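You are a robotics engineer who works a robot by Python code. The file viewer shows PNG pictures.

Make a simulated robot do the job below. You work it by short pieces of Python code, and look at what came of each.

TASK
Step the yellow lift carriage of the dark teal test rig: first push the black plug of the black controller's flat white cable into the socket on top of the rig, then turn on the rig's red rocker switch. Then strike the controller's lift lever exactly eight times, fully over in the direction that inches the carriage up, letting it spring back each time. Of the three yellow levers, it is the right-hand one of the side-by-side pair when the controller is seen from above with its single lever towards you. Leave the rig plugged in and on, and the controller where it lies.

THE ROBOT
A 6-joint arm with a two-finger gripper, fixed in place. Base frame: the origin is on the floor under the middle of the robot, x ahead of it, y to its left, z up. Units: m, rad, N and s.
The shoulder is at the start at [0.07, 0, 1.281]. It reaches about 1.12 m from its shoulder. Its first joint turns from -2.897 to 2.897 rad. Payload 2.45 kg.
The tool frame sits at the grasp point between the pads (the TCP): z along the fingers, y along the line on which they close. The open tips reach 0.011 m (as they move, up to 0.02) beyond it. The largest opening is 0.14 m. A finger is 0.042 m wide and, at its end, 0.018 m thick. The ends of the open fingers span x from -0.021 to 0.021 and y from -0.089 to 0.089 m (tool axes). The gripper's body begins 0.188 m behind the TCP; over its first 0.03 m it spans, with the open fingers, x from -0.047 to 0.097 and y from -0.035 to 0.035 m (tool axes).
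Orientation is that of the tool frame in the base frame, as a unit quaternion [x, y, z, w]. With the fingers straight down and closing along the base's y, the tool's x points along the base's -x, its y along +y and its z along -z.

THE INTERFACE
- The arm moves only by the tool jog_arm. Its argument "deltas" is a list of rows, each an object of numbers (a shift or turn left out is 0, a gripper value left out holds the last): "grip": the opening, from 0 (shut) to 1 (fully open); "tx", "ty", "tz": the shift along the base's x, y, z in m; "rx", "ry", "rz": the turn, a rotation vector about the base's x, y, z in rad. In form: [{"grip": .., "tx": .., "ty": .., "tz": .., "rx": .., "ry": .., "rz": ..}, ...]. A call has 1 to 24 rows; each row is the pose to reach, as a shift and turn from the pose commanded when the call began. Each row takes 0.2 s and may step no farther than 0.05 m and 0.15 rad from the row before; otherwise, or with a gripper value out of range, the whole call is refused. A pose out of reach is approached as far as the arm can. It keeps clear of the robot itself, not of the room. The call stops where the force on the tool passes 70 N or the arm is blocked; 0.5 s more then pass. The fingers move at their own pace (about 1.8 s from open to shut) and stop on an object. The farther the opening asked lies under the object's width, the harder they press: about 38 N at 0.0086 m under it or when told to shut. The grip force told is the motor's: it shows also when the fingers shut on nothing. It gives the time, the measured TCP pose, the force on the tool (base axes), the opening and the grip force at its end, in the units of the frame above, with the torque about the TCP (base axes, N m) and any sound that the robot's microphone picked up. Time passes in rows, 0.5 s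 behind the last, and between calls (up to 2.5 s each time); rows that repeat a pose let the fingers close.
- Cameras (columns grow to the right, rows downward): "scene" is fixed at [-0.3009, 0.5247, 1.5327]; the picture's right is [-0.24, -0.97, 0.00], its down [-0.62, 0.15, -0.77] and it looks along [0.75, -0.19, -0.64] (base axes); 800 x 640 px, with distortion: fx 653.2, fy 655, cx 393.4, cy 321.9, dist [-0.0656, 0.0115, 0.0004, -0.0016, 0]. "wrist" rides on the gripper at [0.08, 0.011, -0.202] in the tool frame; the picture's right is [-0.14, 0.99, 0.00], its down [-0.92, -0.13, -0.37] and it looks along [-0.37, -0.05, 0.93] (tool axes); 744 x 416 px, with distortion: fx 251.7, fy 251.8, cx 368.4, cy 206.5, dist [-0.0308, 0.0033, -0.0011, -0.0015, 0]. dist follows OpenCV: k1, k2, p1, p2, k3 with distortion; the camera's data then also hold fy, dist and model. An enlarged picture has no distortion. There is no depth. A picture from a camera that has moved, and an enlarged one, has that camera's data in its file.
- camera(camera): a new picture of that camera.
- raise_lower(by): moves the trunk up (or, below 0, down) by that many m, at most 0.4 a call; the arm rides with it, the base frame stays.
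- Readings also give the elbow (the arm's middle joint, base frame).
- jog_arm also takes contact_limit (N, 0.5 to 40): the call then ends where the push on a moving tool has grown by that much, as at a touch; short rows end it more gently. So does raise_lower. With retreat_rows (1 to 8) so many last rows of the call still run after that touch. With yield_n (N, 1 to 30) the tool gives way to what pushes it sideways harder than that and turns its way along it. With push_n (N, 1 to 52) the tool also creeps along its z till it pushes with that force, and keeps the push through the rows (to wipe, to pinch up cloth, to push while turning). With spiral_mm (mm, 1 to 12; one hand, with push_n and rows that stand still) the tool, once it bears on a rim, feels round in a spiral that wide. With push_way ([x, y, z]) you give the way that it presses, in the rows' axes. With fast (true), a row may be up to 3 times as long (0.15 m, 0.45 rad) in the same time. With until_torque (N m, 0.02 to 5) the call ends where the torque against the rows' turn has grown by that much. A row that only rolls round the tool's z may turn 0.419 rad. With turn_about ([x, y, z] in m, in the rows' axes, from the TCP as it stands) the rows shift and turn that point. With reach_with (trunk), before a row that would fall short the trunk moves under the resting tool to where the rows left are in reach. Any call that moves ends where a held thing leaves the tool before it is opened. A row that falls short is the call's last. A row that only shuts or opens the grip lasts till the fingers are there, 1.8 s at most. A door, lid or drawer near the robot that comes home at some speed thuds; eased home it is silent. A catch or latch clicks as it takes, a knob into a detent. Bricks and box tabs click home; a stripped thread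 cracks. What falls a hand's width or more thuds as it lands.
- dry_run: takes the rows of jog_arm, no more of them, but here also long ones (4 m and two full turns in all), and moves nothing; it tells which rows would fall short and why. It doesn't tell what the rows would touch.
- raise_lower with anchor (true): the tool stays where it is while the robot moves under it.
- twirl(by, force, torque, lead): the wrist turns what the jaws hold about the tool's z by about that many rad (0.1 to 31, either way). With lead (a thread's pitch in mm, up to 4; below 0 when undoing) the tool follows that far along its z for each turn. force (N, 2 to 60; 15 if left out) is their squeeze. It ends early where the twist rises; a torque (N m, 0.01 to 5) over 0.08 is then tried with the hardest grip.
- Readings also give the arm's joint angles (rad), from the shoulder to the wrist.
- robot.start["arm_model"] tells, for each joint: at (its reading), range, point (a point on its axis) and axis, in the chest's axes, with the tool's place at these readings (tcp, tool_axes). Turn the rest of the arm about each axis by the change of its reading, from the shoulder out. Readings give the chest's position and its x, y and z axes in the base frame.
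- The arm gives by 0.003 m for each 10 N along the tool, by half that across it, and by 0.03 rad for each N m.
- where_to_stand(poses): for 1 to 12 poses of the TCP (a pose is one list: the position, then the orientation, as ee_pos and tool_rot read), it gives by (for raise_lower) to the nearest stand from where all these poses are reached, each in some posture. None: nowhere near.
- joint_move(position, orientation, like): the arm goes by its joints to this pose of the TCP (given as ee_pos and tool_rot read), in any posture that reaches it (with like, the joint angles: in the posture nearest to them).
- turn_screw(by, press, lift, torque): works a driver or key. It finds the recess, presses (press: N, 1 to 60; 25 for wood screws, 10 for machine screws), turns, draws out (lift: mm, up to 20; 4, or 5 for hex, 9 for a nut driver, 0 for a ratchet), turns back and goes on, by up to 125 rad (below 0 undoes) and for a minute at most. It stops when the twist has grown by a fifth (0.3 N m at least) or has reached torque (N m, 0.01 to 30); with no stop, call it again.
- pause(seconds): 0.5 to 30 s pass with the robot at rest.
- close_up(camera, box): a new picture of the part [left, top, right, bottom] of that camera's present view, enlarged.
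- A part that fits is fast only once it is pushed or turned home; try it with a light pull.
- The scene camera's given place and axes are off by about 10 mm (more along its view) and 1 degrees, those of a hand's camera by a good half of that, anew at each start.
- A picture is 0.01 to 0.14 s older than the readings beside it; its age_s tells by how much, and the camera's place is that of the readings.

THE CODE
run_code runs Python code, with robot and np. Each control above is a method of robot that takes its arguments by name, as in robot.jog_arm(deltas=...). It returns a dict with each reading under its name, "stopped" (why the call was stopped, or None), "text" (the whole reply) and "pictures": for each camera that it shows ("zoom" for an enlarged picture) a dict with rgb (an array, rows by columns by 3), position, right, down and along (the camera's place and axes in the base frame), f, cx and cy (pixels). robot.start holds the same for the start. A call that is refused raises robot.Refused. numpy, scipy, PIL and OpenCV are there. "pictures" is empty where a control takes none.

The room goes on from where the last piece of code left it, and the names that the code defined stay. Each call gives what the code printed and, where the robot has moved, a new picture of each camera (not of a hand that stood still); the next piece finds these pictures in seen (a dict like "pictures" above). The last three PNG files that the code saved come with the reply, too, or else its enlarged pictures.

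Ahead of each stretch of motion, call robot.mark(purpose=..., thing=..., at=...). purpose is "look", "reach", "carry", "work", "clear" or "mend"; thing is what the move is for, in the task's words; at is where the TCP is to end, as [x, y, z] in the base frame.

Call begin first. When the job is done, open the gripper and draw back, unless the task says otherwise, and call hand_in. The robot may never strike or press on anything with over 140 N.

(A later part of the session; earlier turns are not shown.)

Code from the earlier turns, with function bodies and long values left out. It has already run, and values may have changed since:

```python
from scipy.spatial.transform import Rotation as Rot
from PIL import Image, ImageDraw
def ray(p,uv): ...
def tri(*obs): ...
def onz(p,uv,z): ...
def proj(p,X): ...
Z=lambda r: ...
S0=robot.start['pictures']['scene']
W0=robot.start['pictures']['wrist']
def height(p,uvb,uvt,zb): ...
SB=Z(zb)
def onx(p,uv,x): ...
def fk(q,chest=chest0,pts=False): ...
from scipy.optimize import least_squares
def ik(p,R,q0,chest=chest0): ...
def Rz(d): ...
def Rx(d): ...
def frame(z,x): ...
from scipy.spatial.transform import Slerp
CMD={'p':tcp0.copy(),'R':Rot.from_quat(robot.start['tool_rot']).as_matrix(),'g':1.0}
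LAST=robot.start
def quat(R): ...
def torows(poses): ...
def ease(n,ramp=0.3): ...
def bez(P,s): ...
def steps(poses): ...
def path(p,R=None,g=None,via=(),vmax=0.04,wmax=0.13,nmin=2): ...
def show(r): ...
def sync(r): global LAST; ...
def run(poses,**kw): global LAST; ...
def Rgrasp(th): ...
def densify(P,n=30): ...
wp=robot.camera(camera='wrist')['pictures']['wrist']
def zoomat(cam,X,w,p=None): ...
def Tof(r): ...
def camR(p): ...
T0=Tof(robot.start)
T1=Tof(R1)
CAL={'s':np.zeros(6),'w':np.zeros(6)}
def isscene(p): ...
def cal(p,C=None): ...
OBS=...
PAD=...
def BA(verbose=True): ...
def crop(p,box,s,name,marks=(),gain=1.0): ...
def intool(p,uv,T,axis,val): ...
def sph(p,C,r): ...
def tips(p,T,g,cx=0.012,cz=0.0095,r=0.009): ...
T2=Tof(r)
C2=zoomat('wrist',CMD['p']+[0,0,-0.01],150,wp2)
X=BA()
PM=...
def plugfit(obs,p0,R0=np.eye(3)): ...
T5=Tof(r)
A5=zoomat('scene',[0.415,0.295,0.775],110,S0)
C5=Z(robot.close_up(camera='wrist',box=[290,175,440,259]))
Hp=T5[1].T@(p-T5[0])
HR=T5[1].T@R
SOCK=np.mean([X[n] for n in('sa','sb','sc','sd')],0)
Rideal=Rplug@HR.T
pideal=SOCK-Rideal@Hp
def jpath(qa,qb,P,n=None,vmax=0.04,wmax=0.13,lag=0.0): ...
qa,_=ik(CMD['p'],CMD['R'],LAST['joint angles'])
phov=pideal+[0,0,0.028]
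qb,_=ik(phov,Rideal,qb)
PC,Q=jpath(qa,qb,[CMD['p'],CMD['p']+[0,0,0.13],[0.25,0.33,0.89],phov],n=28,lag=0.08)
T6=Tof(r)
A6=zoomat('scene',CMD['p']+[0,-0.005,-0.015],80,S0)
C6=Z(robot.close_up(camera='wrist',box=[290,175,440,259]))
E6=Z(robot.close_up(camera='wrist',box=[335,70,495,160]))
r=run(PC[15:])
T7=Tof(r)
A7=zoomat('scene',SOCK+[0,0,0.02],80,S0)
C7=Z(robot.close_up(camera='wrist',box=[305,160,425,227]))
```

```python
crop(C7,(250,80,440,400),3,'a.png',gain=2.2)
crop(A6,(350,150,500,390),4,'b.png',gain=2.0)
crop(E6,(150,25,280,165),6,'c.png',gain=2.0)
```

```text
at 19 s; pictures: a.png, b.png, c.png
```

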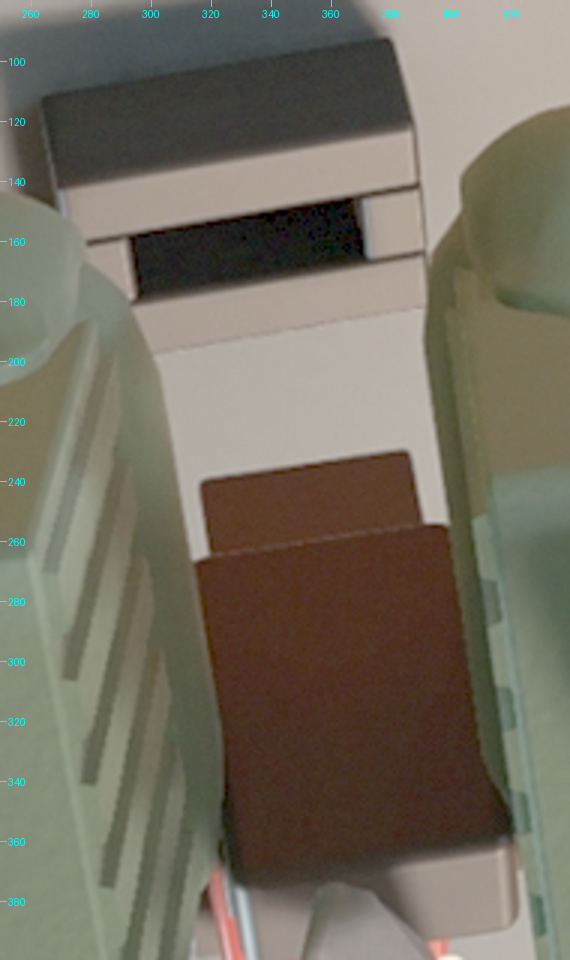

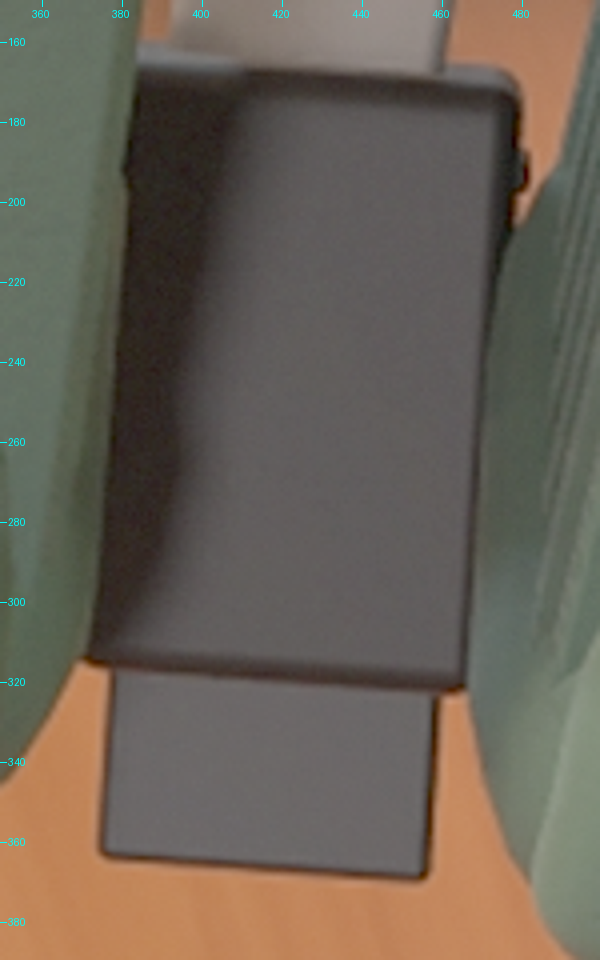

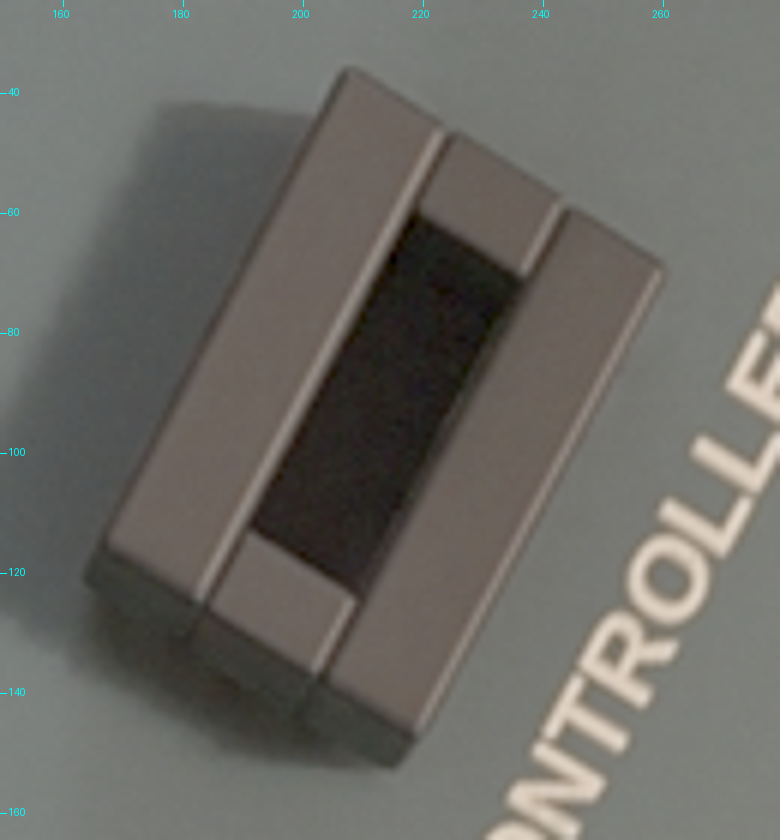

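```python
for n,uv in dict(sa=(207,35),sb=(261,68),sc=(219,147),sd=(166,115),sc1=(97,139),sc2=(478,369),I=(407,210),O=(453,242),car1=(486,93)).items(): OBS[n].append((E6,uv))
for n,uv in dict(sa=(388,121.5),sd=(269,142),sb=(394,182),sc1=(184,70)).items(): OBS[n].append((C7,uv))
OBS.update(h1=[(SB,(432,456)),(E6,(238,71)),(C7,(372,166))],h2=[(SB,(496,401)),(E6,(210,124)),(C7,(296,179.5))],h3=[(SB,(520,420)),(E6,(190,113)),(C7,(293,158))],h4=[(SB,(456,474)),(E6,(218,60)),(C7,(370,145))])
STOPS=[(T0,W0),(T1,wp),(T2,C2),(T5,C5),(T6,C6),(T7,C7)]
Mp=np.mean([T[1].T@(p['position']-T[0]) for T,p in STOPS],0);MR=Rot.from_matrix([T[1].T@camR(p) for T,p in STOPS]).mean().as_matrix();print(Mp)
PADS=[(0,PAD[0][1]),(1,PAD[1][1]),(2,PAD[2][1])]
PLUG=[(3,A5,'tf',(258,366)),(3,A5,'tn',(277,399)),(4,A6,'tf',(374.5,364)),(4,A6,'tn',(457,370)),(4,A6,'b1',(370,315)),(4,A6,'b4',(466,322)),(4,A6,'b3',(479,170))]+[(5,C7,n,uv) for n,uv in dict(tf=(386.5,229.5),tn=(316.5,239.5),b1=(399,254),b3=(330,374),b2=(419,358)).items()]
def stopof(p): return int(np.argmin([np.linalg.norm(p['position']-q['position']) for T,q in STOPS]))
def BA2():
    global TT,Hp,HR,X,WC
    names=list(OBS);X0=np.array([tri(*[(cal(p),uv) for p,uv in OBS[n]])[0] for n in names]);ns=len(STOPS)
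    pri=[]
    for T,p in STOPS:
        R=Rot.from_matrix([T[1],camR(p)@MR.T]).mean().as_matrix();pri.append(((T[0]+p['position']-R@Mp)/2,R))
    HR0=HR.copy()
    x0=np.r_[CAL['s'],CAL['w'],0.016,[.0637,-.031,.0187,-.0235],Hp,0,0,0,np.zeros(6*ns),X0.ravel()];k=23+6*ns
    sig=lambda p:max(1.0,p['f']*(0.0003 if isscene(p) else 0.001))
    so={id(p):(None if isscene(p) else stopof(p)) for p in [o[0] for v in OBS.values() for o in v]+[o[0] for _,v in PADS for o in v]+[o[1] for o in PLUG]}
    def unpack(x):
        D=x[23:k].reshape(-1,6);T=[(a+d[:3],Rot.from_rotvec(d[3:]).as_matrix()@R) for (a,R),d in zip(pri,D)]
        mp=Mp+MR@x[6:9];mR=MR@Rot.from_rotvec(x[9:12]).as_matrix();cache={}
        def cc(p):
            if id(p) not in cache:
                if so[id(p)] is None: q=cal(p,{'s':x[:6]})
                else:
                    t=T[so[id(p)]];q=dict(p);q['position']=t[0]+t[1]@mp;q['right'],q['down'],q['along']=(t[1]@mR).T
                cache[id(p)]=q
            return cache[id(p)]
        return D,T,cc,x[17:20],HR0@Rot.from_rotvec(x[20:23]).as_matrix(),dict(zip(names,x[k:].reshape(-1,3)))
    def f(x,lab=None):
        D,T,cc,hp,hR,X=unpack(x)
        r=[x[:3]/[.01,.01,.02],x[3:6]/.017,x[6:9]/[.006,.006,.012],x[9:12]/.01,(D/([.0006]*3+[.002]*3)).ravel()]
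        def add(n,p,P,uv):
            r.append((proj(cc(p),P)-uv)/sig(p))
            if lab is not None: lab.append((n,uv,r[-1]))
        for n in names:
            for p,uv in OBS[n]: add(n,p,X[n],uv)
        for i,o in PADS:
            j=min(i,1)
            for p,uv,sx,sy in o: add('pad',p,T[i][0]+T[i][1]@[sx*x[12],sy*x[13+2*j],x[14+2*j]],uv)
        for i,p,n,uv in PLUG: add('plug'+n,p,T[i][0]+T[i][1]@(hp+hR@PM[n]),uv)
        r.append(np.array([X['sc1'][2]-X['sc2'][2],X['sc3'][2]-X['sc2'][2],*(X['boxtop']-X['boxbot'])[:2]])/.0007)
        return np.concatenate(r)
    s=least_squares(f,x0,x_scale=0.01,loss='soft_l1',max_nfev=25);x=s.x;CAL['s']=x[:6];CAL['w']=x[6:12]
    lab=[];f(x,lab);print(CAL,'cost',s.cost);print([(n,uv,e.round(1)) for n,uv,e in lab if np.abs(e).max()>2])
    D,TT,WC,Hp,HR,X=unpack(x);print(D)
BA2()
for n in X: print(n,X[n])
SOCK=np.mean([X[n] for n in('sa','sb','sc','sd','h1','h2','h3','h4')],0)
U=(X['sc2']-X['sc1']);U[2]=0;U/=np.linalg.norm(U);V=np.cross([0,0,1],U);print(SOCK,np.degrees(np.arctan2(U[1],U[0])))
Rplug=np.c_[V,[0,0,-1],-U];UVZ=np.c_[U,V,[0,0,1]]
def status(T):
    tip=T[0]+T[1]@(Hp+HR@[0,.0075,0]);print('tip-sock uvz',UVZ.T@(tip-SOCK),'rot err uvz deg',np.degrees(UVZ.T@Rot.from_matrix(T[1]@HR@Rplug.T).as_rotvec()))
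print(Hp,HR);status(TT[-1]);print(TT[-1][0]-CMD['p'],Rot.from_matrix(TT[-1][1]@CMD['R'].T).as_rotvec())
print([UVZ.T@(X[n]-SOCK) for n in ('h1','h2','h3','h4')])
```

```text
[ 0.0798  0.011  -0.2018]
{'s': array([-0.0058,  0.0063, -0.0018, -0.0011, -0.0018, -0.0077]), 'w': array([ 0.0039, -0.0026, -0.0146, -0.0115,  0.0054,  0.0026])} cost 48.11220511748701
[('lift', (368, 191), array([ 3.4, -0.2])), ('turn', (381, 247), array([4.6, 0.5])), ('pad', (617, 337), array([-0.1, -2.4])), ('pad', (416, 136), array([-3.1,  1.1]))]
[[ 0.0008  0.0004 -0.0001  0.0001 -0.001  -0.0005]
 [ 0.     -0.0002 -0.0002  0.0017 -0.0006  0.0004]
 [-0.0001  0.0001  0.0006  0.     -0.0002 -0.0007]
 [-0.0003 -0.0002 -0.0002 -0.0001  0.0001  0.0001]
 [-0.0005 -0.0005 -0.0003 -0.0001 -0.0001 -0.0008]
 [ 0.0003  0.0003  0.0004 -0.     -0.0002  0.0002]]
boxtop [0.4689 0.3314 0.8485]
boxbot [0.4702 0.331  0.7508]
tf [0.416  0.3374 0.7566]
tn [0.404  0.3374 0.7562]
b1 [0.4177 0.3299 0.7587]
b2 [0.4182 0.3089 0.7586]
b3 [0.4038 0.3087 0.7588]
b4 [0.4031 0.3296 0.7588]
sc1 [0.2172 0.3774 0.7969]
sc2 [0.3137 0.4418 0.7971]
sc3 [0.1892 0.6286 0.7971]
I [0.2679 0.4379 0.807 ]
O [0.2806 0.4465 0.8038]
car1 [0.2521 0.4689 0.8021]
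car2 [0.2179 0.5195 0.8034]
sa [0.2096 0.4114 0.8043]
sb [0.222  0.4199 0.804 ]
sc [0.2334 0.4026 0.8042]
sd [0.221  0.3942 0.8044]
g1 [0.23   0.8186 0.7631]
g2 [0.1659 0.7985 0.7619]
lift [0.5613 0.3858 0.9182]
turn [0.5779 0.3907 0.9183]
lamp [0.5564 0.428  0.9081]
h1 [0.22   0.4145 0.804 ]
h2 [0.2276 0.4028 0.8043]
h3 [0.2232 0.3999 0.8041]
h4 [0.2157 0.4115 0.8041]
[0.2216 0.4071 0.8042] 33.680855098341
[-0.0069 -0.0014  0.0243] [[-0.0119  0.5086  0.8609]
 [ 0.9943 -0.0848  0.0639]
 [ 0.1055  0.8568 -0.5047]]
tip-sock uvz [ 0.0007 -0.      0.0184] rot err uvz deg [ 1.2516  2.1836 -0.1549]
[ 0.0021 -0.0002  0.0006] [ 0.0025  0.0027 -0.002 ]
[array([ 0.0028,  0.007 , -0.0001]), array([ 0.0026, -0.0069,  0.0001]), array([-0.0026, -0.0069, -0.    ]), array([-0.0024,  0.0069, -0.0001])]
at 19 s; pictures: none, as the robot has not moved
```

```python
def about(pt,rv,shift):
    R=Rot.from_rotvec(rv).as_matrix();return pt+R@(CMD['p']-pt)+shift,R@CMD['R']
tip=CMD['p']+CMD['R']@(Hp+HR@[0,.0075,0])
p,R=about(tip,UVZ@np.radians([-1.0,-0.7,0]),UVZ@[-0.0006,0,-0.0159])
r=run(path(p,R,None,vmax=0.005));T8=Tof(r)
C8=Z(robot.close_up(camera='wrist',box=[305,160,425,227]))
crop(C8,(270,140,440,400),4,'a.png',gain=2.2)
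```

```text
{'stopped': None, 'time_s': 20.9, 'ee_pos': [0.2068, 0.3957, 0.8311], 'tool_rot': [-0.296, 0.92, 0.123, 0.224], 'ft_force': [0.0, -0.1, 0.3], 'ft_torque': [0.04, 0.05, -0.06], 'gripper_width': 0.015, 'finger_force': 37.8, 'joint angles': [-1.473, 0.96, 0.0, 2.498, 0.443, -0.789, 0.463], 'chest position': [0.0393, 0.0012, 1.2809]}
   >> ["joints allow a turn about the tool's z of: [2.443, -3.316]"]
at 21 s; pictures: scene, wrist, a.png
```

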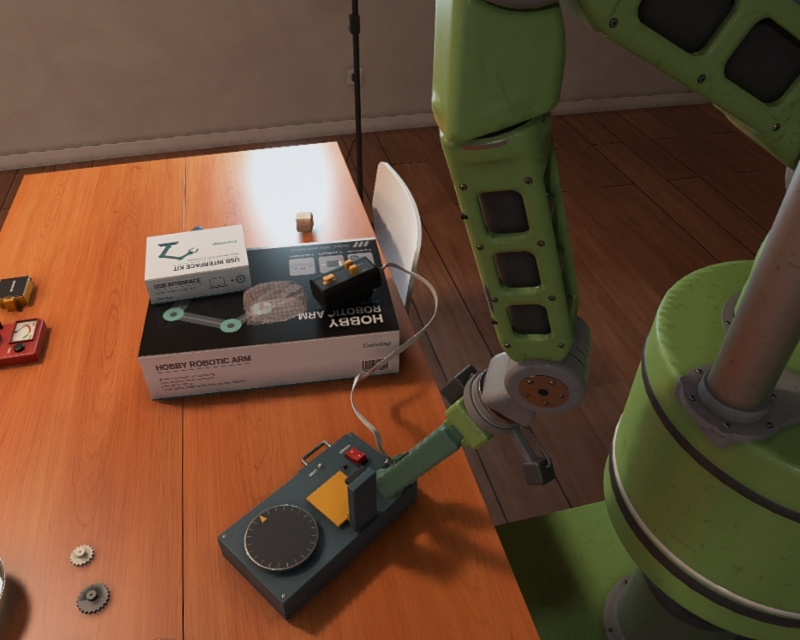

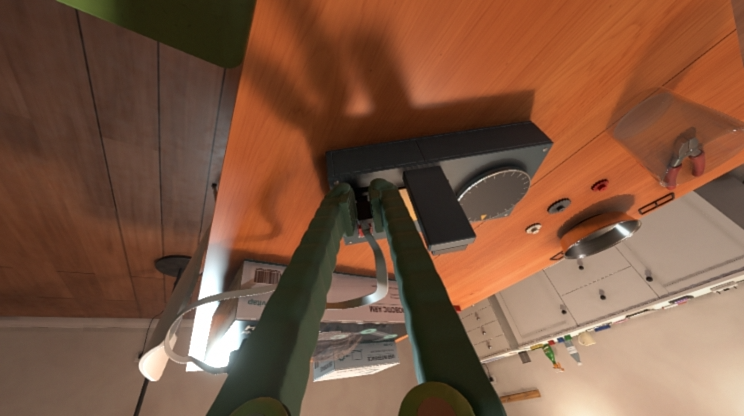

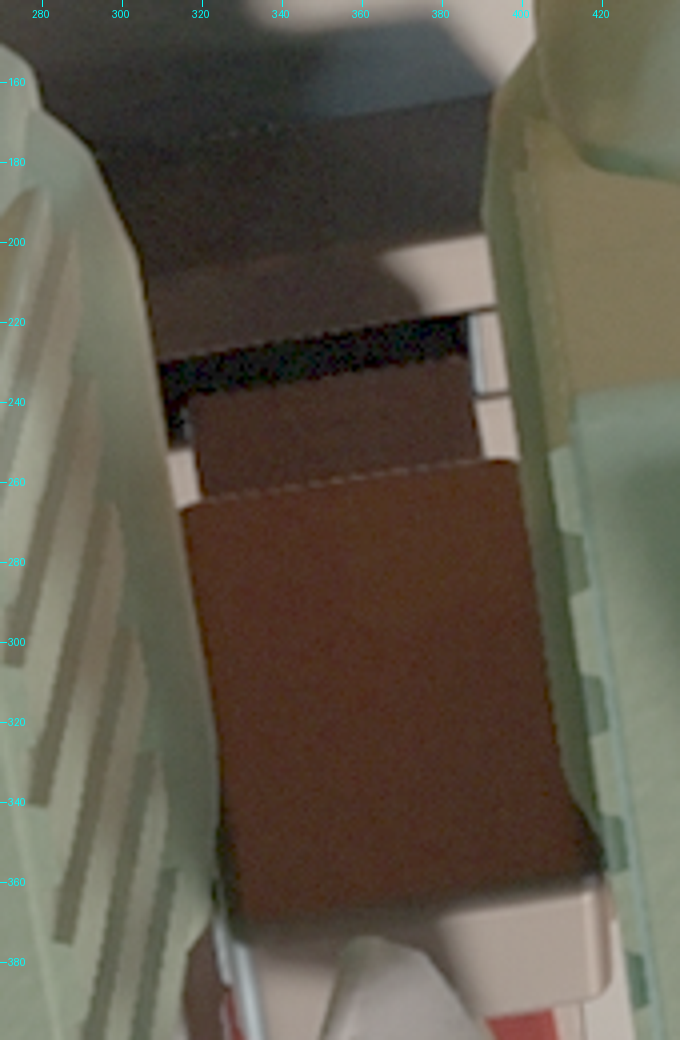

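```python
p0=CMD['p'].copy();Rins=CMD['R'].copy();print(p0)
robot.mark(purpose='work',thing='push the black plug into the socket',at=[float(v) for v in p0+[0,0,-0.010]])
r=run([(p0+[0,0,-0.001*i],Rins,None) for i in range(1,15)],contact_limit=14);T9=Tof(r)
C9=Z(robot.close_up(camera='wrist',box=[305,160,425,227]))
A9=zoomat('scene',SOCK+[0,0,0.01],80,S0)
crop(C9,(270,140,440,400),4,'a.png',gain=2.2);Image.fromarray(A9['rgb']).save('b.png')
```

```text
[0.2056 0.3965 0.8315]
{'stopped': "stopped in row 10: the force on the tool changed by as much as was asked; the commanded pose now lies on the row's line, as far along as the tool got", 'time_s': 23.4, 'ee_pos': [0.207, 0.398, 0.8281], 'tool_rot': [-0.296, 0.919, 0.123, 0.229], 'ft_force': [-0.4, -0.8, 1.9], 'ft_torque': [-0.02, -0.02, -0.05], 'gripper_width': 0.0149, 'finger_force': 37.3, 'joint angles': [-1.478, 0.972, 0.0, 2.494, 0.447, -0.801, 0.463], 'chest position': [0.0393, 0.0013, 1.2808]}
   >> ["joints allow a turn about the tool's z of: [2.443, -3.316]", "stopped in row 10: the force on the tool changed by as much as was asked; the commanded pose now lies on the row's line, as far along as the tool got"]
at 24 s; pictures: scene, wrist, a.png, b.png
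```

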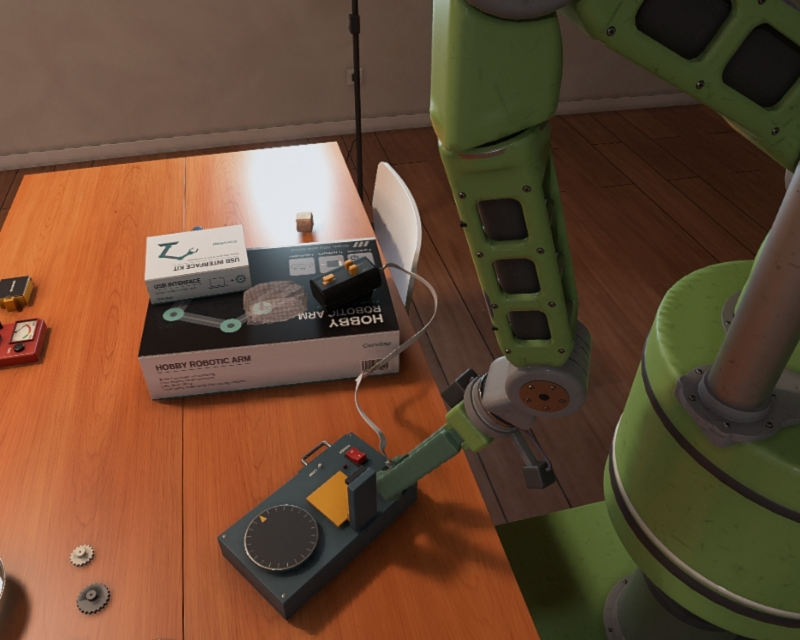

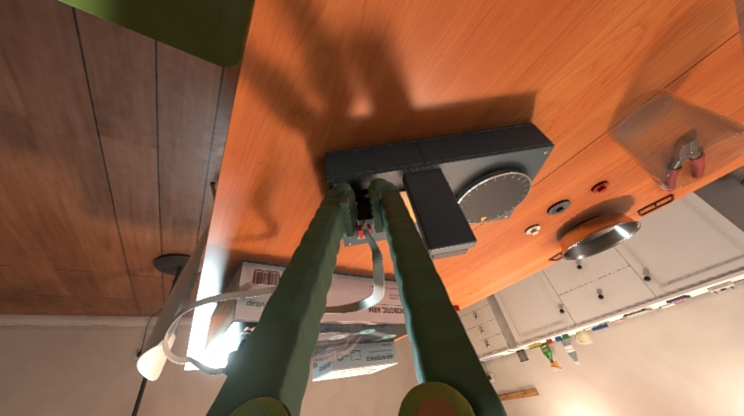

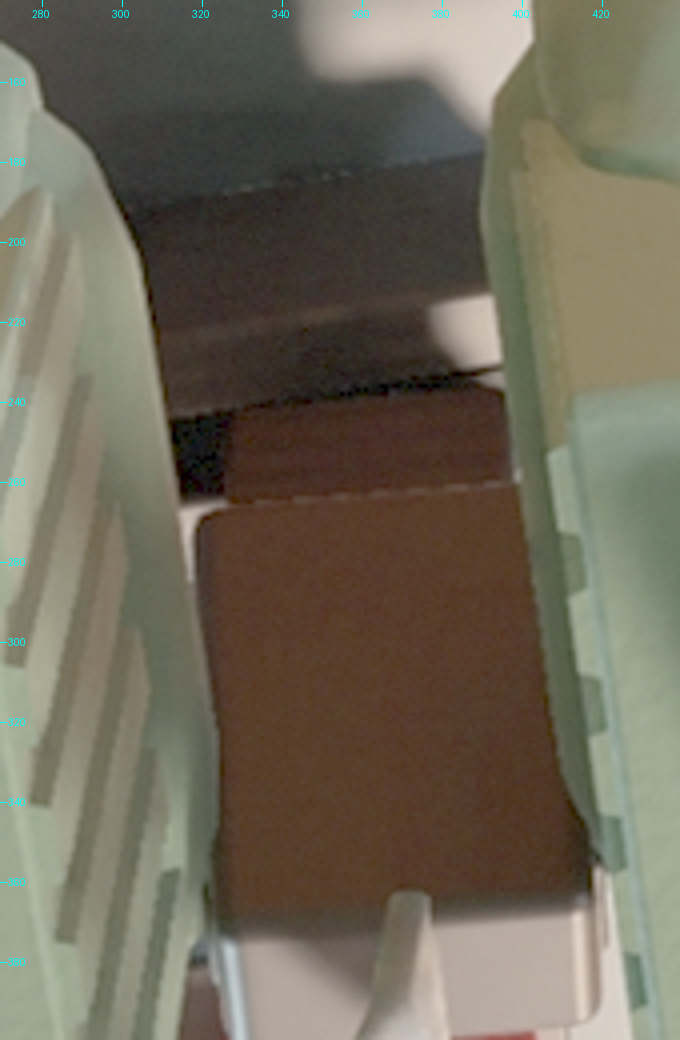

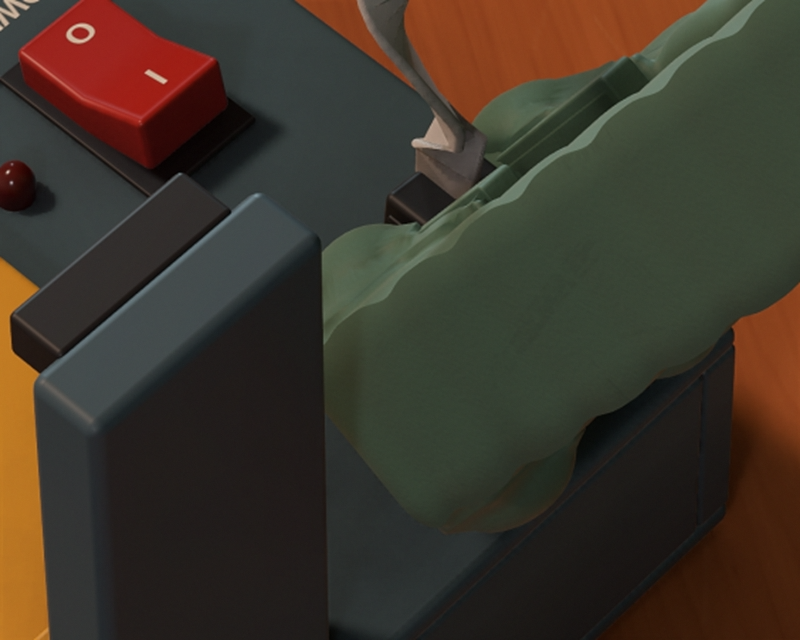

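```python
def avgzoom(cam,box,n=6):
    ps=[Z(robot.close_up(camera=cam,box=box)) for i in range(n)];p=dict(ps[0]);p['rgb']=np.mean([q['rgb'] for q in ps],0);return p
C9=avgzoom('wrist',[305,160,425,227],8)
mp=Mp+MR@CAL['w'][:3];mR=MR@Rot.from_rotvec(CAL['w'][3:]).as_matrix()
def toolcam(p):
    q=dict(p);q['position']=mp;q['right'],q['down'],q['along']=mR.T;return q
PM.update(b2b=[.0073,-.0212,-.0042],b3b=[-.0073,-.0212,-.0042])
marks=[proj(toolcam(C9),Hp+HR@PM[n]) for n in PM]
crop(C9,(290,200,440,410),5,'a.png',marks,gain=2.6)
crop(C8,(290,200,440,410),5,'b.png',marks,gain=2.6)
print(robot.camera(camera='wrist')['text'])
```

```text
taken
at 27 s; pictures: a.png, b.png
```

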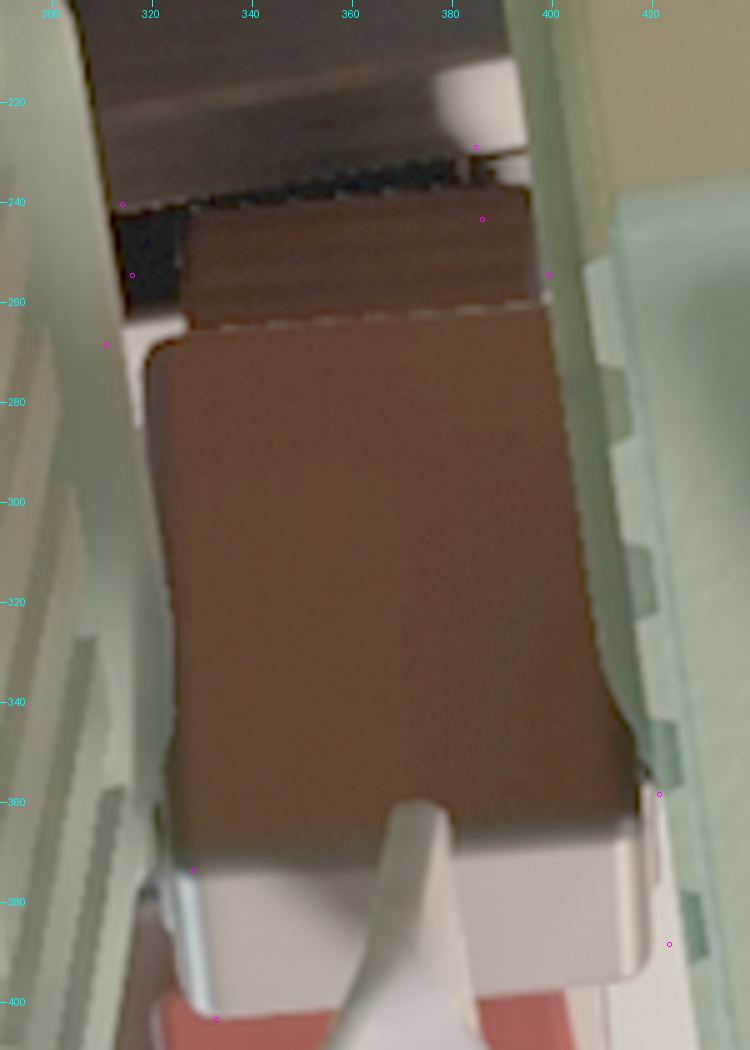

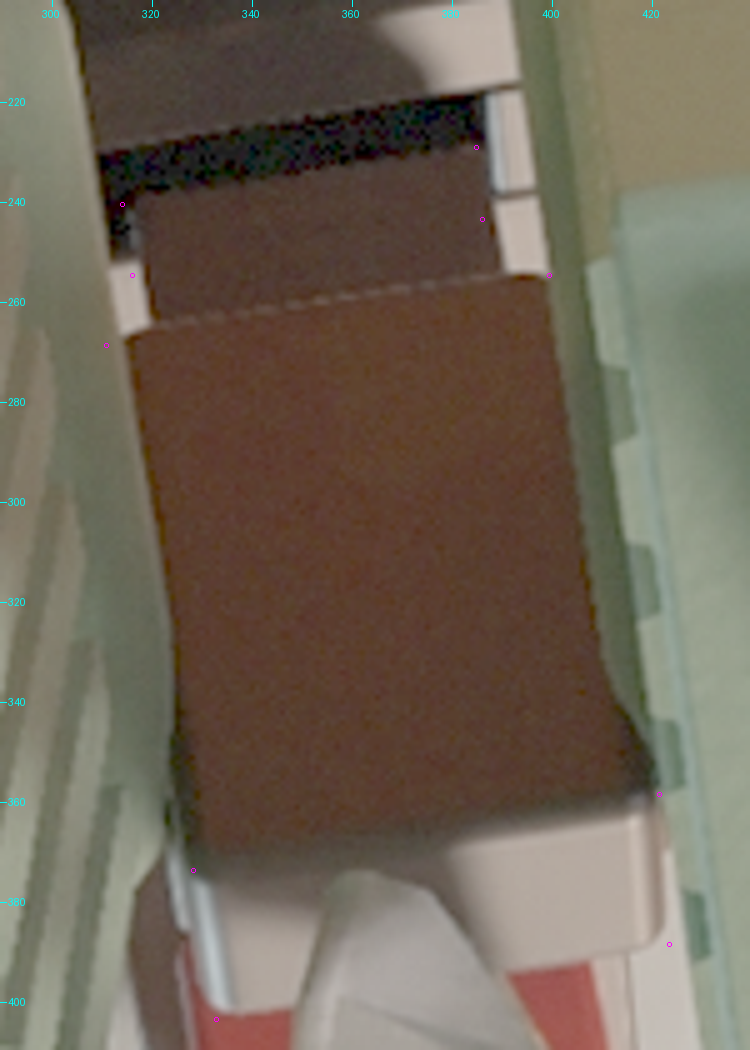

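```python
def inhand(p,obs):
    q=toolcam(p)
    def f(x):
        R=HR@Rot.from_rotvec(x[3:]).as_matrix();c=Hp+HR@[0,-.016,0]+x[:3];hp=c-R@[0,-.016,0]
        return np.concatenate([proj(q,hp+R@PM[n])-uv for n,uv in obs.items()]+[x[:3]/.0005,x[3:]/.07])
    s=least_squares(f,np.zeros(6),x_scale=[.001]*3+[.1]*3);x=s.x;print(s.fun.round(1),np.degrees(x[3:]))
    R=HR@Rot.from_rotvec(x[3:]).as_matrix();return Hp+HR@[0,-.016,0]+x[:3]-R@[0,-.016,0],R
Hp_old,HR_old=Hp,HR
Hp,HR=inhand(C9,dict(tf=(395.5,236.5),tn=(326,242),b4=(319,267),b3=(326,374),b2=(417,364)))
CMD['p']=np.r_[p0[:2],0.828];CMD['R']=Rins
status((CMD['p'],CMD['R']));status(T9)
tip=CMD['p']+CMD['R']@(Hp+HR@[0,.0075,0])
for ru,rv in [(0,0),(-1,0),(-2,0),(-2,1),(-3,2),(-4,3)]:
    p,R=about(tip,UVZ@np.radians([ru,rv,0]),UVZ@[0,-0.0026,0.0015])
    print(ru,rv,ik(p,R,qb)[0],robot.dry_run(deltas=torows([(p,R,None),(p-[0,0,.012],R,None)]))['text']);status((p,R))
```

```text
[ 1.1 -0.9 -0.8 -0.3 -0.5  1.8 -1.3 -1.3  1.7  0.5 -1.1 -0.4 -0.1 -0.4
  0.2 -1.2] [-1.4686  0.7171 -4.8106]
tip-sock uvz [-0.0004  0.0031 -0.0012] rot err uvz deg [ 4.844  -0.0379 -0.8338]
tip-sock uvz [ 0.0018  0.0036 -0.001 ] rot err uvz deg [ 5.0707 -0.4975 -0.9486]
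0 0 [-1.4717  0.9663  0.      2.4998  0.4438 -0.7953  0.4571] every row is in reach
tip-sock uvz [-0.0004  0.0005  0.0003] rot err uvz deg [ 4.844  -0.0379 -0.8338]
-1 0 [-1.4835  0.9616  0.      2.4911  0.4765 -0.7742  0.4316] every row is in reach
tip-sock uvz [-0.0004  0.0005  0.0003] rot err uvz deg [ 3.8441 -0.0452 -0.8334]
-2 0 [-1.495   0.9574  0.      2.482   0.5104 -0.7537  0.4044] every row is in reach
tip-sock uvz [-0.0004  0.0005  0.0003] rot err uvz deg [ 2.8441 -0.0524 -0.8329]
-2 1 [-1.4808  0.9462  0.      2.4782  0.498  -0.7267  0.3977] every row is in reach
tip-sock uvz [-0.0004  0.0005  0.0003] rot err uvz deg [ 2.8367  0.9467 -0.8751]
-3 2 [-1.4781  0.9321  0.      2.4645  0.5232 -0.68    0.3606] every row is in reach
tip-sock uvz [-0.0004  0.0005  0.0003] rot err uvz deg [ 1.8291  1.9383 -0.9168]
-4 3 [-1.4755  0.9194  0.      2.4499  0.5526 -0.6345  0.3197] every row is in reach
tip-sock uvz [-0.0004  0.0005  0.0003] rot err uvz deg [ 0.8212  2.9297 -0.9583]
at 30 s; pictures: scene, wrist
```

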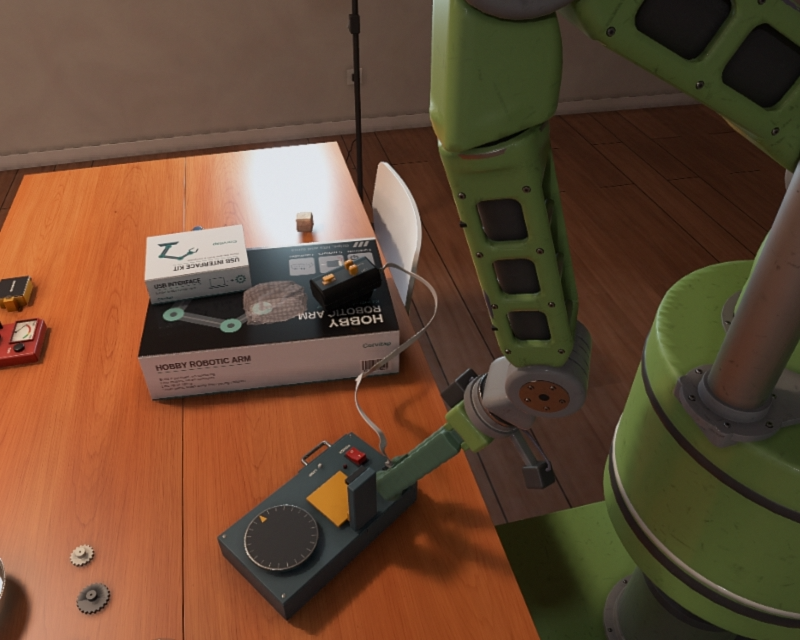

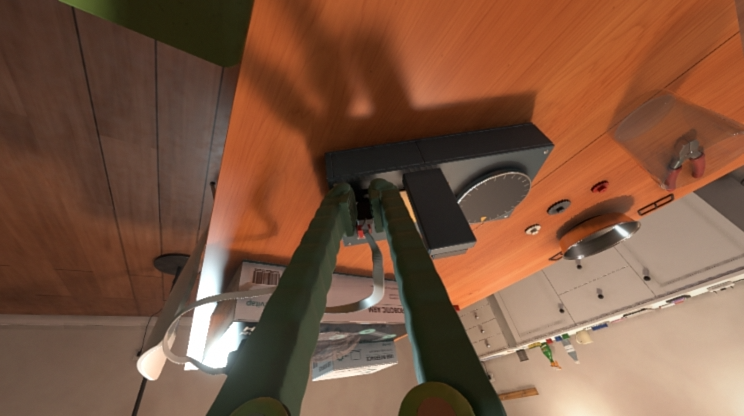

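```python
p,R=about(tip,UVZ@np.radians([-3,1.7,0.8]),UVZ@[-0.0007,-0.0028,0.0016])
robot.mark(purpose='mend',thing='centre the black plug over the socket',at=[float(v) for v in p])
poses=[(CMD['p']+[0,0,0.0016],CMD['R'],None)]
sl=Slerp([0,1],Rot.from_matrix([CMD['R'],R]))
for s in (.35,.75,1): poses.append((poses[0][0]*(1-s)+p*s,sl(s).as_matrix(),None))
r=run(poses);T10=Tof(r)
C10=avgzoom('wrist',[305,160,425,227],6)
crop(C10,(290,200,440,410),5,'a.png',gain=2.6)
```

```text
{'stopped': None, 'time_s': 31.3, 'ee_pos': [0.2077, 0.394, 0.8294], 'tool_rot': [-0.312, 0.921, 0.095, 0.216], 'ft_force': [-1.7, 0.5, -0.1], 'ft_torque': [-0.01, 0.06, -0.01], 'gripper_width': 0.0149, 'finger_force': 38.1, 'joint angles': [-1.471, 0.935, 0.0, 2.47, 0.499, -0.693, 0.363], 'chest position': [0.0395, 0.0012, 1.2809]}
   >> ["joints allow a turn about the tool's z of: [2.618, -3.316]"]
at 32 s; pictures: scene, wrist, a.png
```

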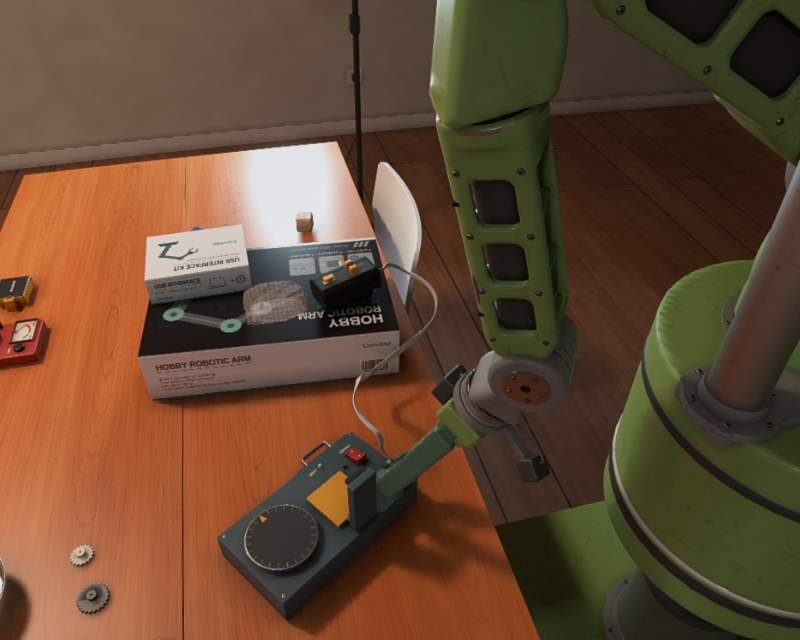

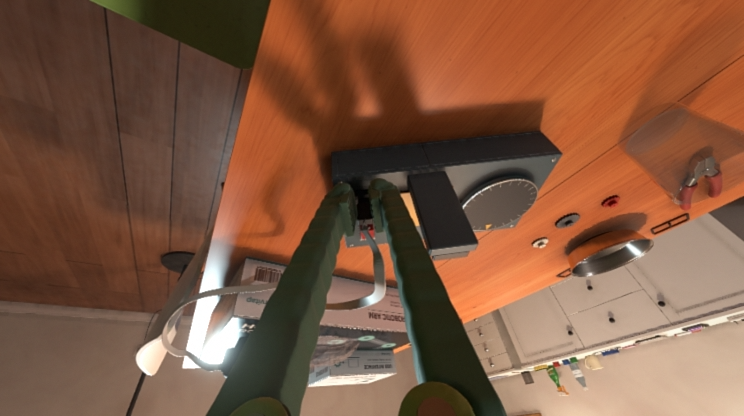

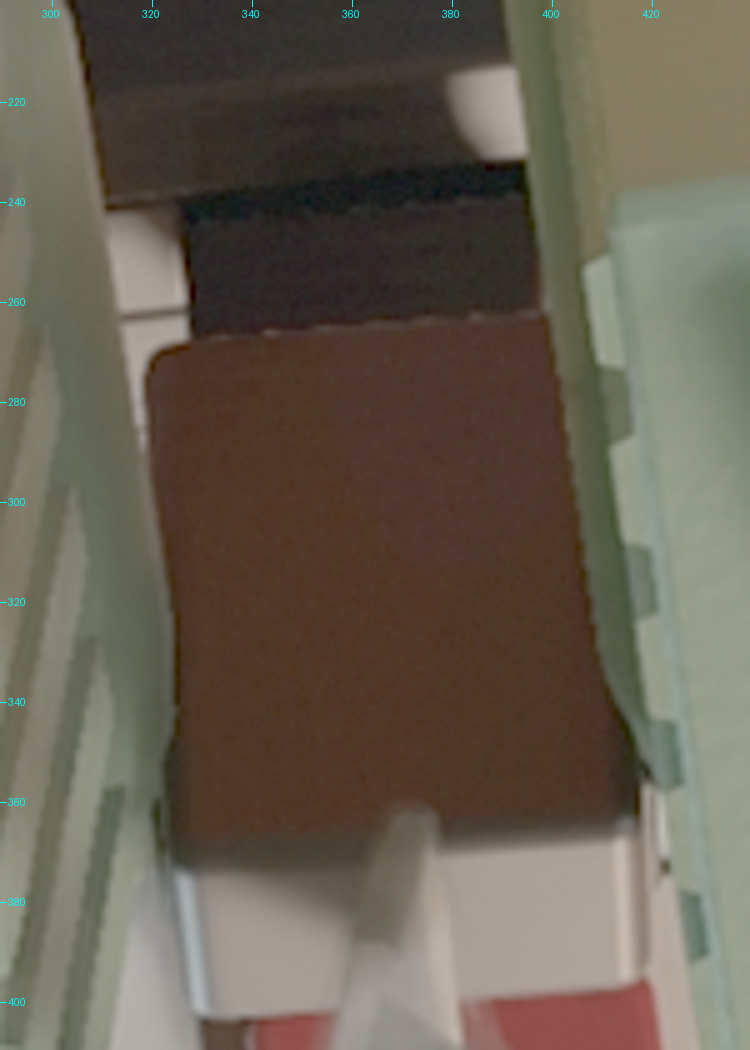

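```python
p0=CMD['p']+0.0004*V;Rins=CMD['R'].copy();print(p0)
robot.mark(purpose='work',thing='push the black plug into the socket',at=[float(v) for v in p0+[0,0,-0.009]])
r=run([(p0+[0,0,-0.001*i],Rins,None) for i in range(0,13)],contact_limit=8);T11=Tof(r)
C11=avgzoom('wrist',[305,160,425,227],4)
crop(C11,(290,200,440,410),5,'a.png',gain=2.6)
```

```text
[0.2064 0.3954 0.8303]
{'stopped': "stopped in row 13: the force on the tool changed by as much as was asked; the commanded pose now lies on the row's line, as far along as the tool got", 'time_s': 35.0, 'ee_pos': [0.2064, 0.3966, 0.8231], 'tool_rot': [-0.31, 0.92, 0.096, 0.219], 'ft_force': [-0.4, -0.1, -0.4], 'ft_torque': [-0.04, -0.02, -0.01], 'gripper_width': 0.0149, 'finger_force': 38.2, 'joint angles': [-1.482, 0.962, 0.0, 2.459, 0.503, -0.714, 0.379], 'chest position': [0.0394, 0.0014, 1.2809]}
   >> ["joints allow a turn about the tool's z of: [2.618, -3.316]", 'heard: snap', "stopped in row 13: the force on the tool changed by as much as was asked; the commanded pose now lies on the row's line, as far along as the tool got"]
at 35 s; pictures: scene, wrist, a.png
```

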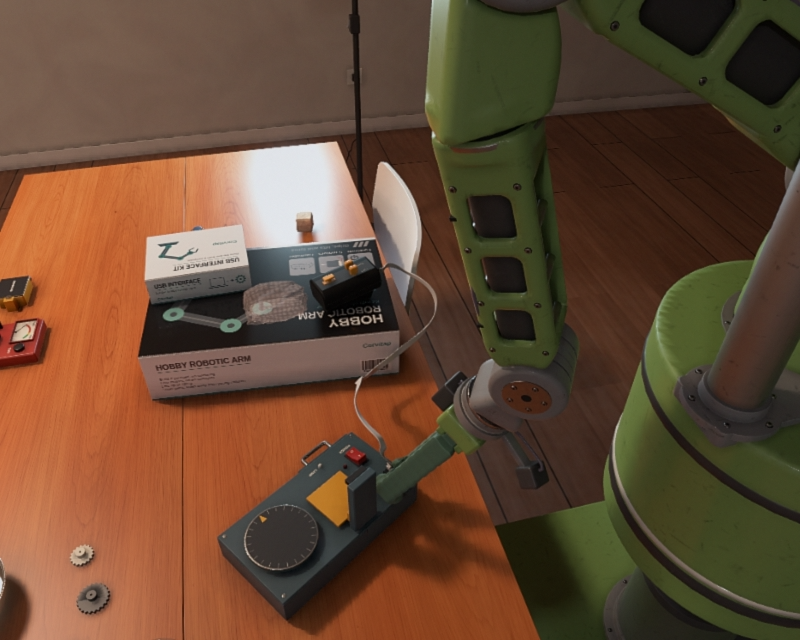

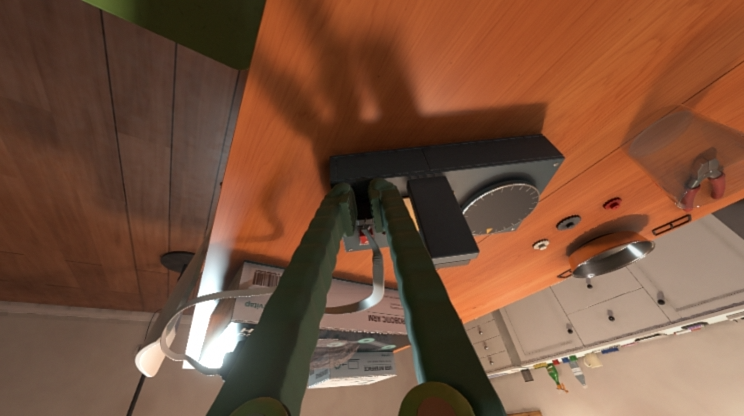

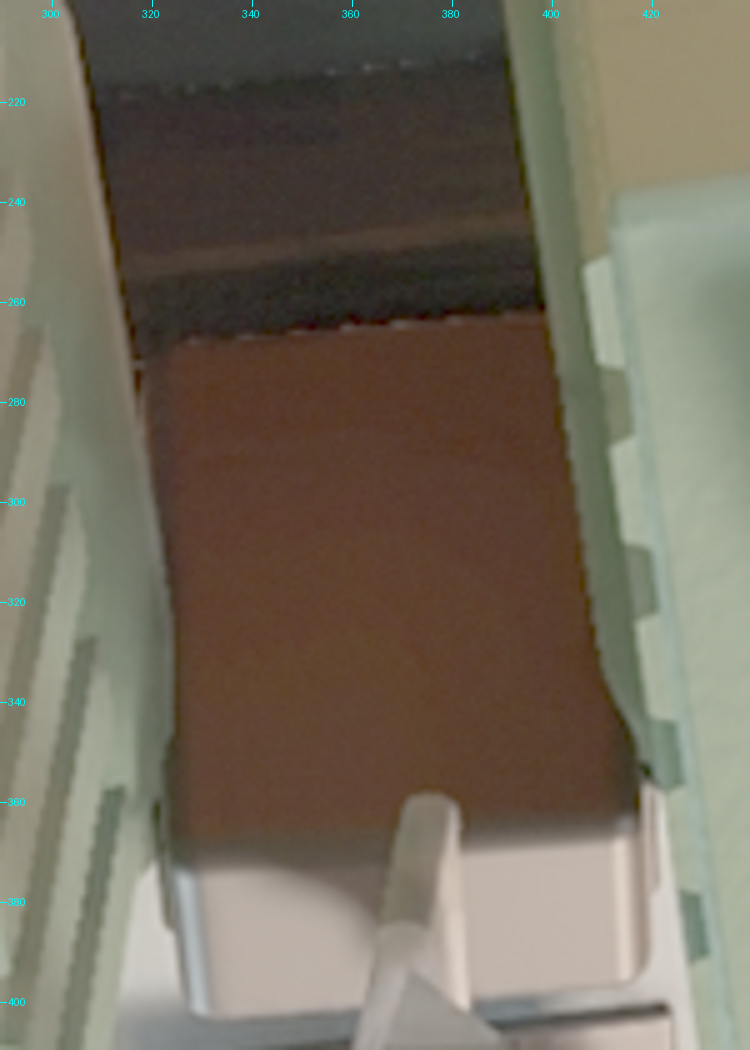

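```python
CMD['p']=np.r_[p0[:2],0.8228];CMD['R']=Rins;p1=CMD['p'].copy()
robot.mark(purpose='work',thing='light pull on the black plug to check that it holds',at=[float(v) for v in p1])
r=run([(p1+[0,0,0.0006*i],Rins,None) for i in range(1,7)],contact_limit=3);T12=Tof(r)
C12=avgzoom('wrist',[305,160,425,227],4)
crop(C12,(290,200,440,410),5,'a.png',gain=2.6)
```

```text
{'stopped': "stopped in row 2: the force on the tool changed by as much as was asked; the commanded pose now lies on the row's line, as far along as the tool got", 'time_s': 36.0, 'ee_pos': [0.2065, 0.3967, 0.8233], 'tool_rot': [-0.31, 0.921, 0.093, 0.217], 'ft_force': [0.4, -0.4, -0.1], 'ft_torque': [0.0, 0.0, -0.05], 'gripper_width': 0.0149, 'finger_force': 38.0, 'joint angles': [-1.48, 0.956, 0.0, 2.456, 0.51, -0.696, 0.367], 'chest position': [0.0394, 0.0013, 1.2809]}
   >> ["joints allow a turn about the tool's z of: [2.618, -3.316]", "stopped in row 2: the force on the tool changed by as much as was asked; the commanded pose now lies on the row's line, as far along as the tool got"]
at 36 s; pictures: scene, wrist, a.png
```

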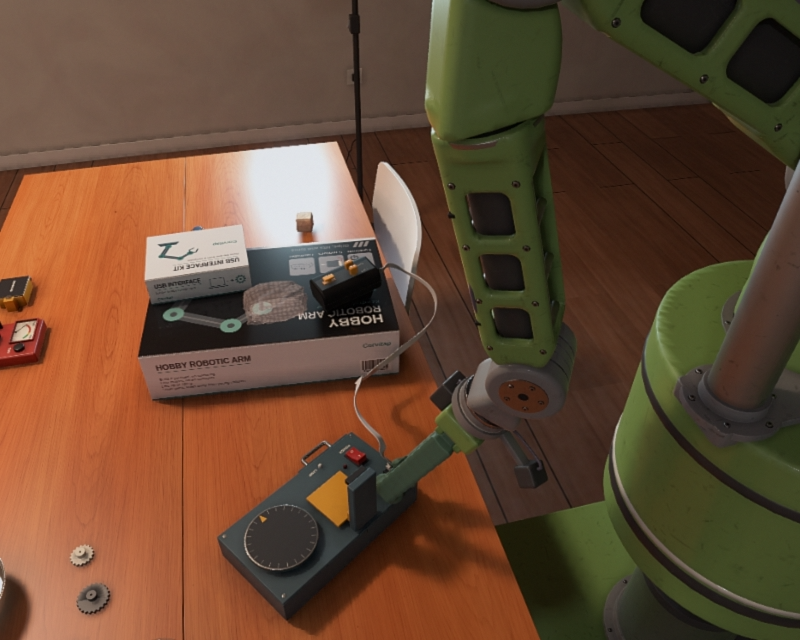

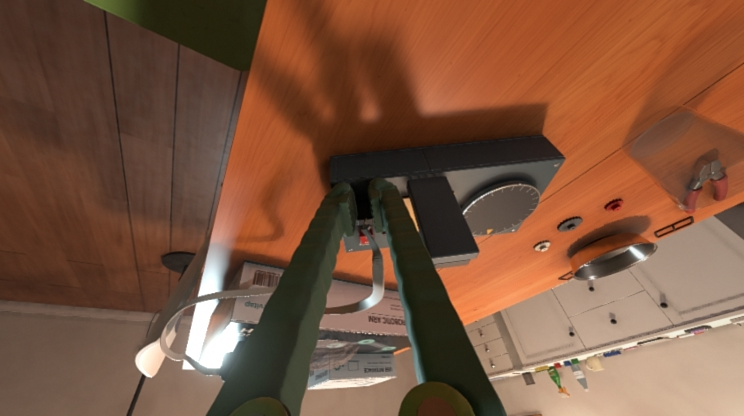

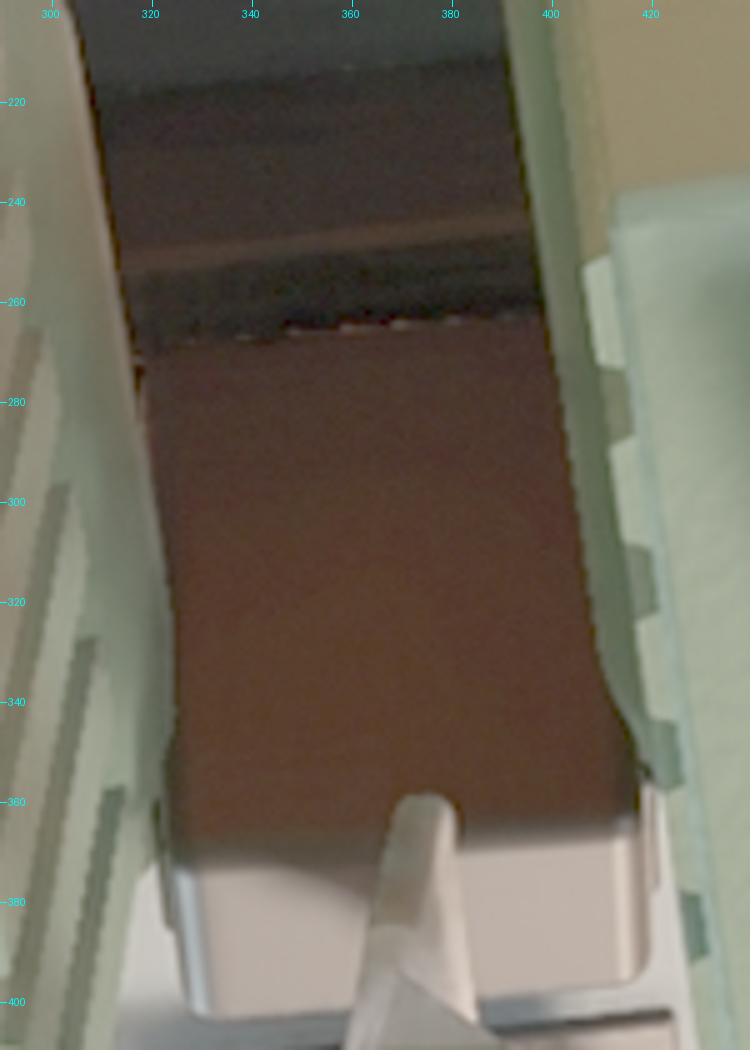

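```python
N1=Z(robot.close_up(camera='scene',box=[290,340,465,480]))
N2=Z(robot.close_up(camera='wrist',box=[140,205,450,378]))
N3=Z(robot.close_up(camera='scene',box=[290,245,465,385]))
```

```text
at 36 s; pictures: 182_zoom.png, 183_zoom.png, 184_zoom.png
```

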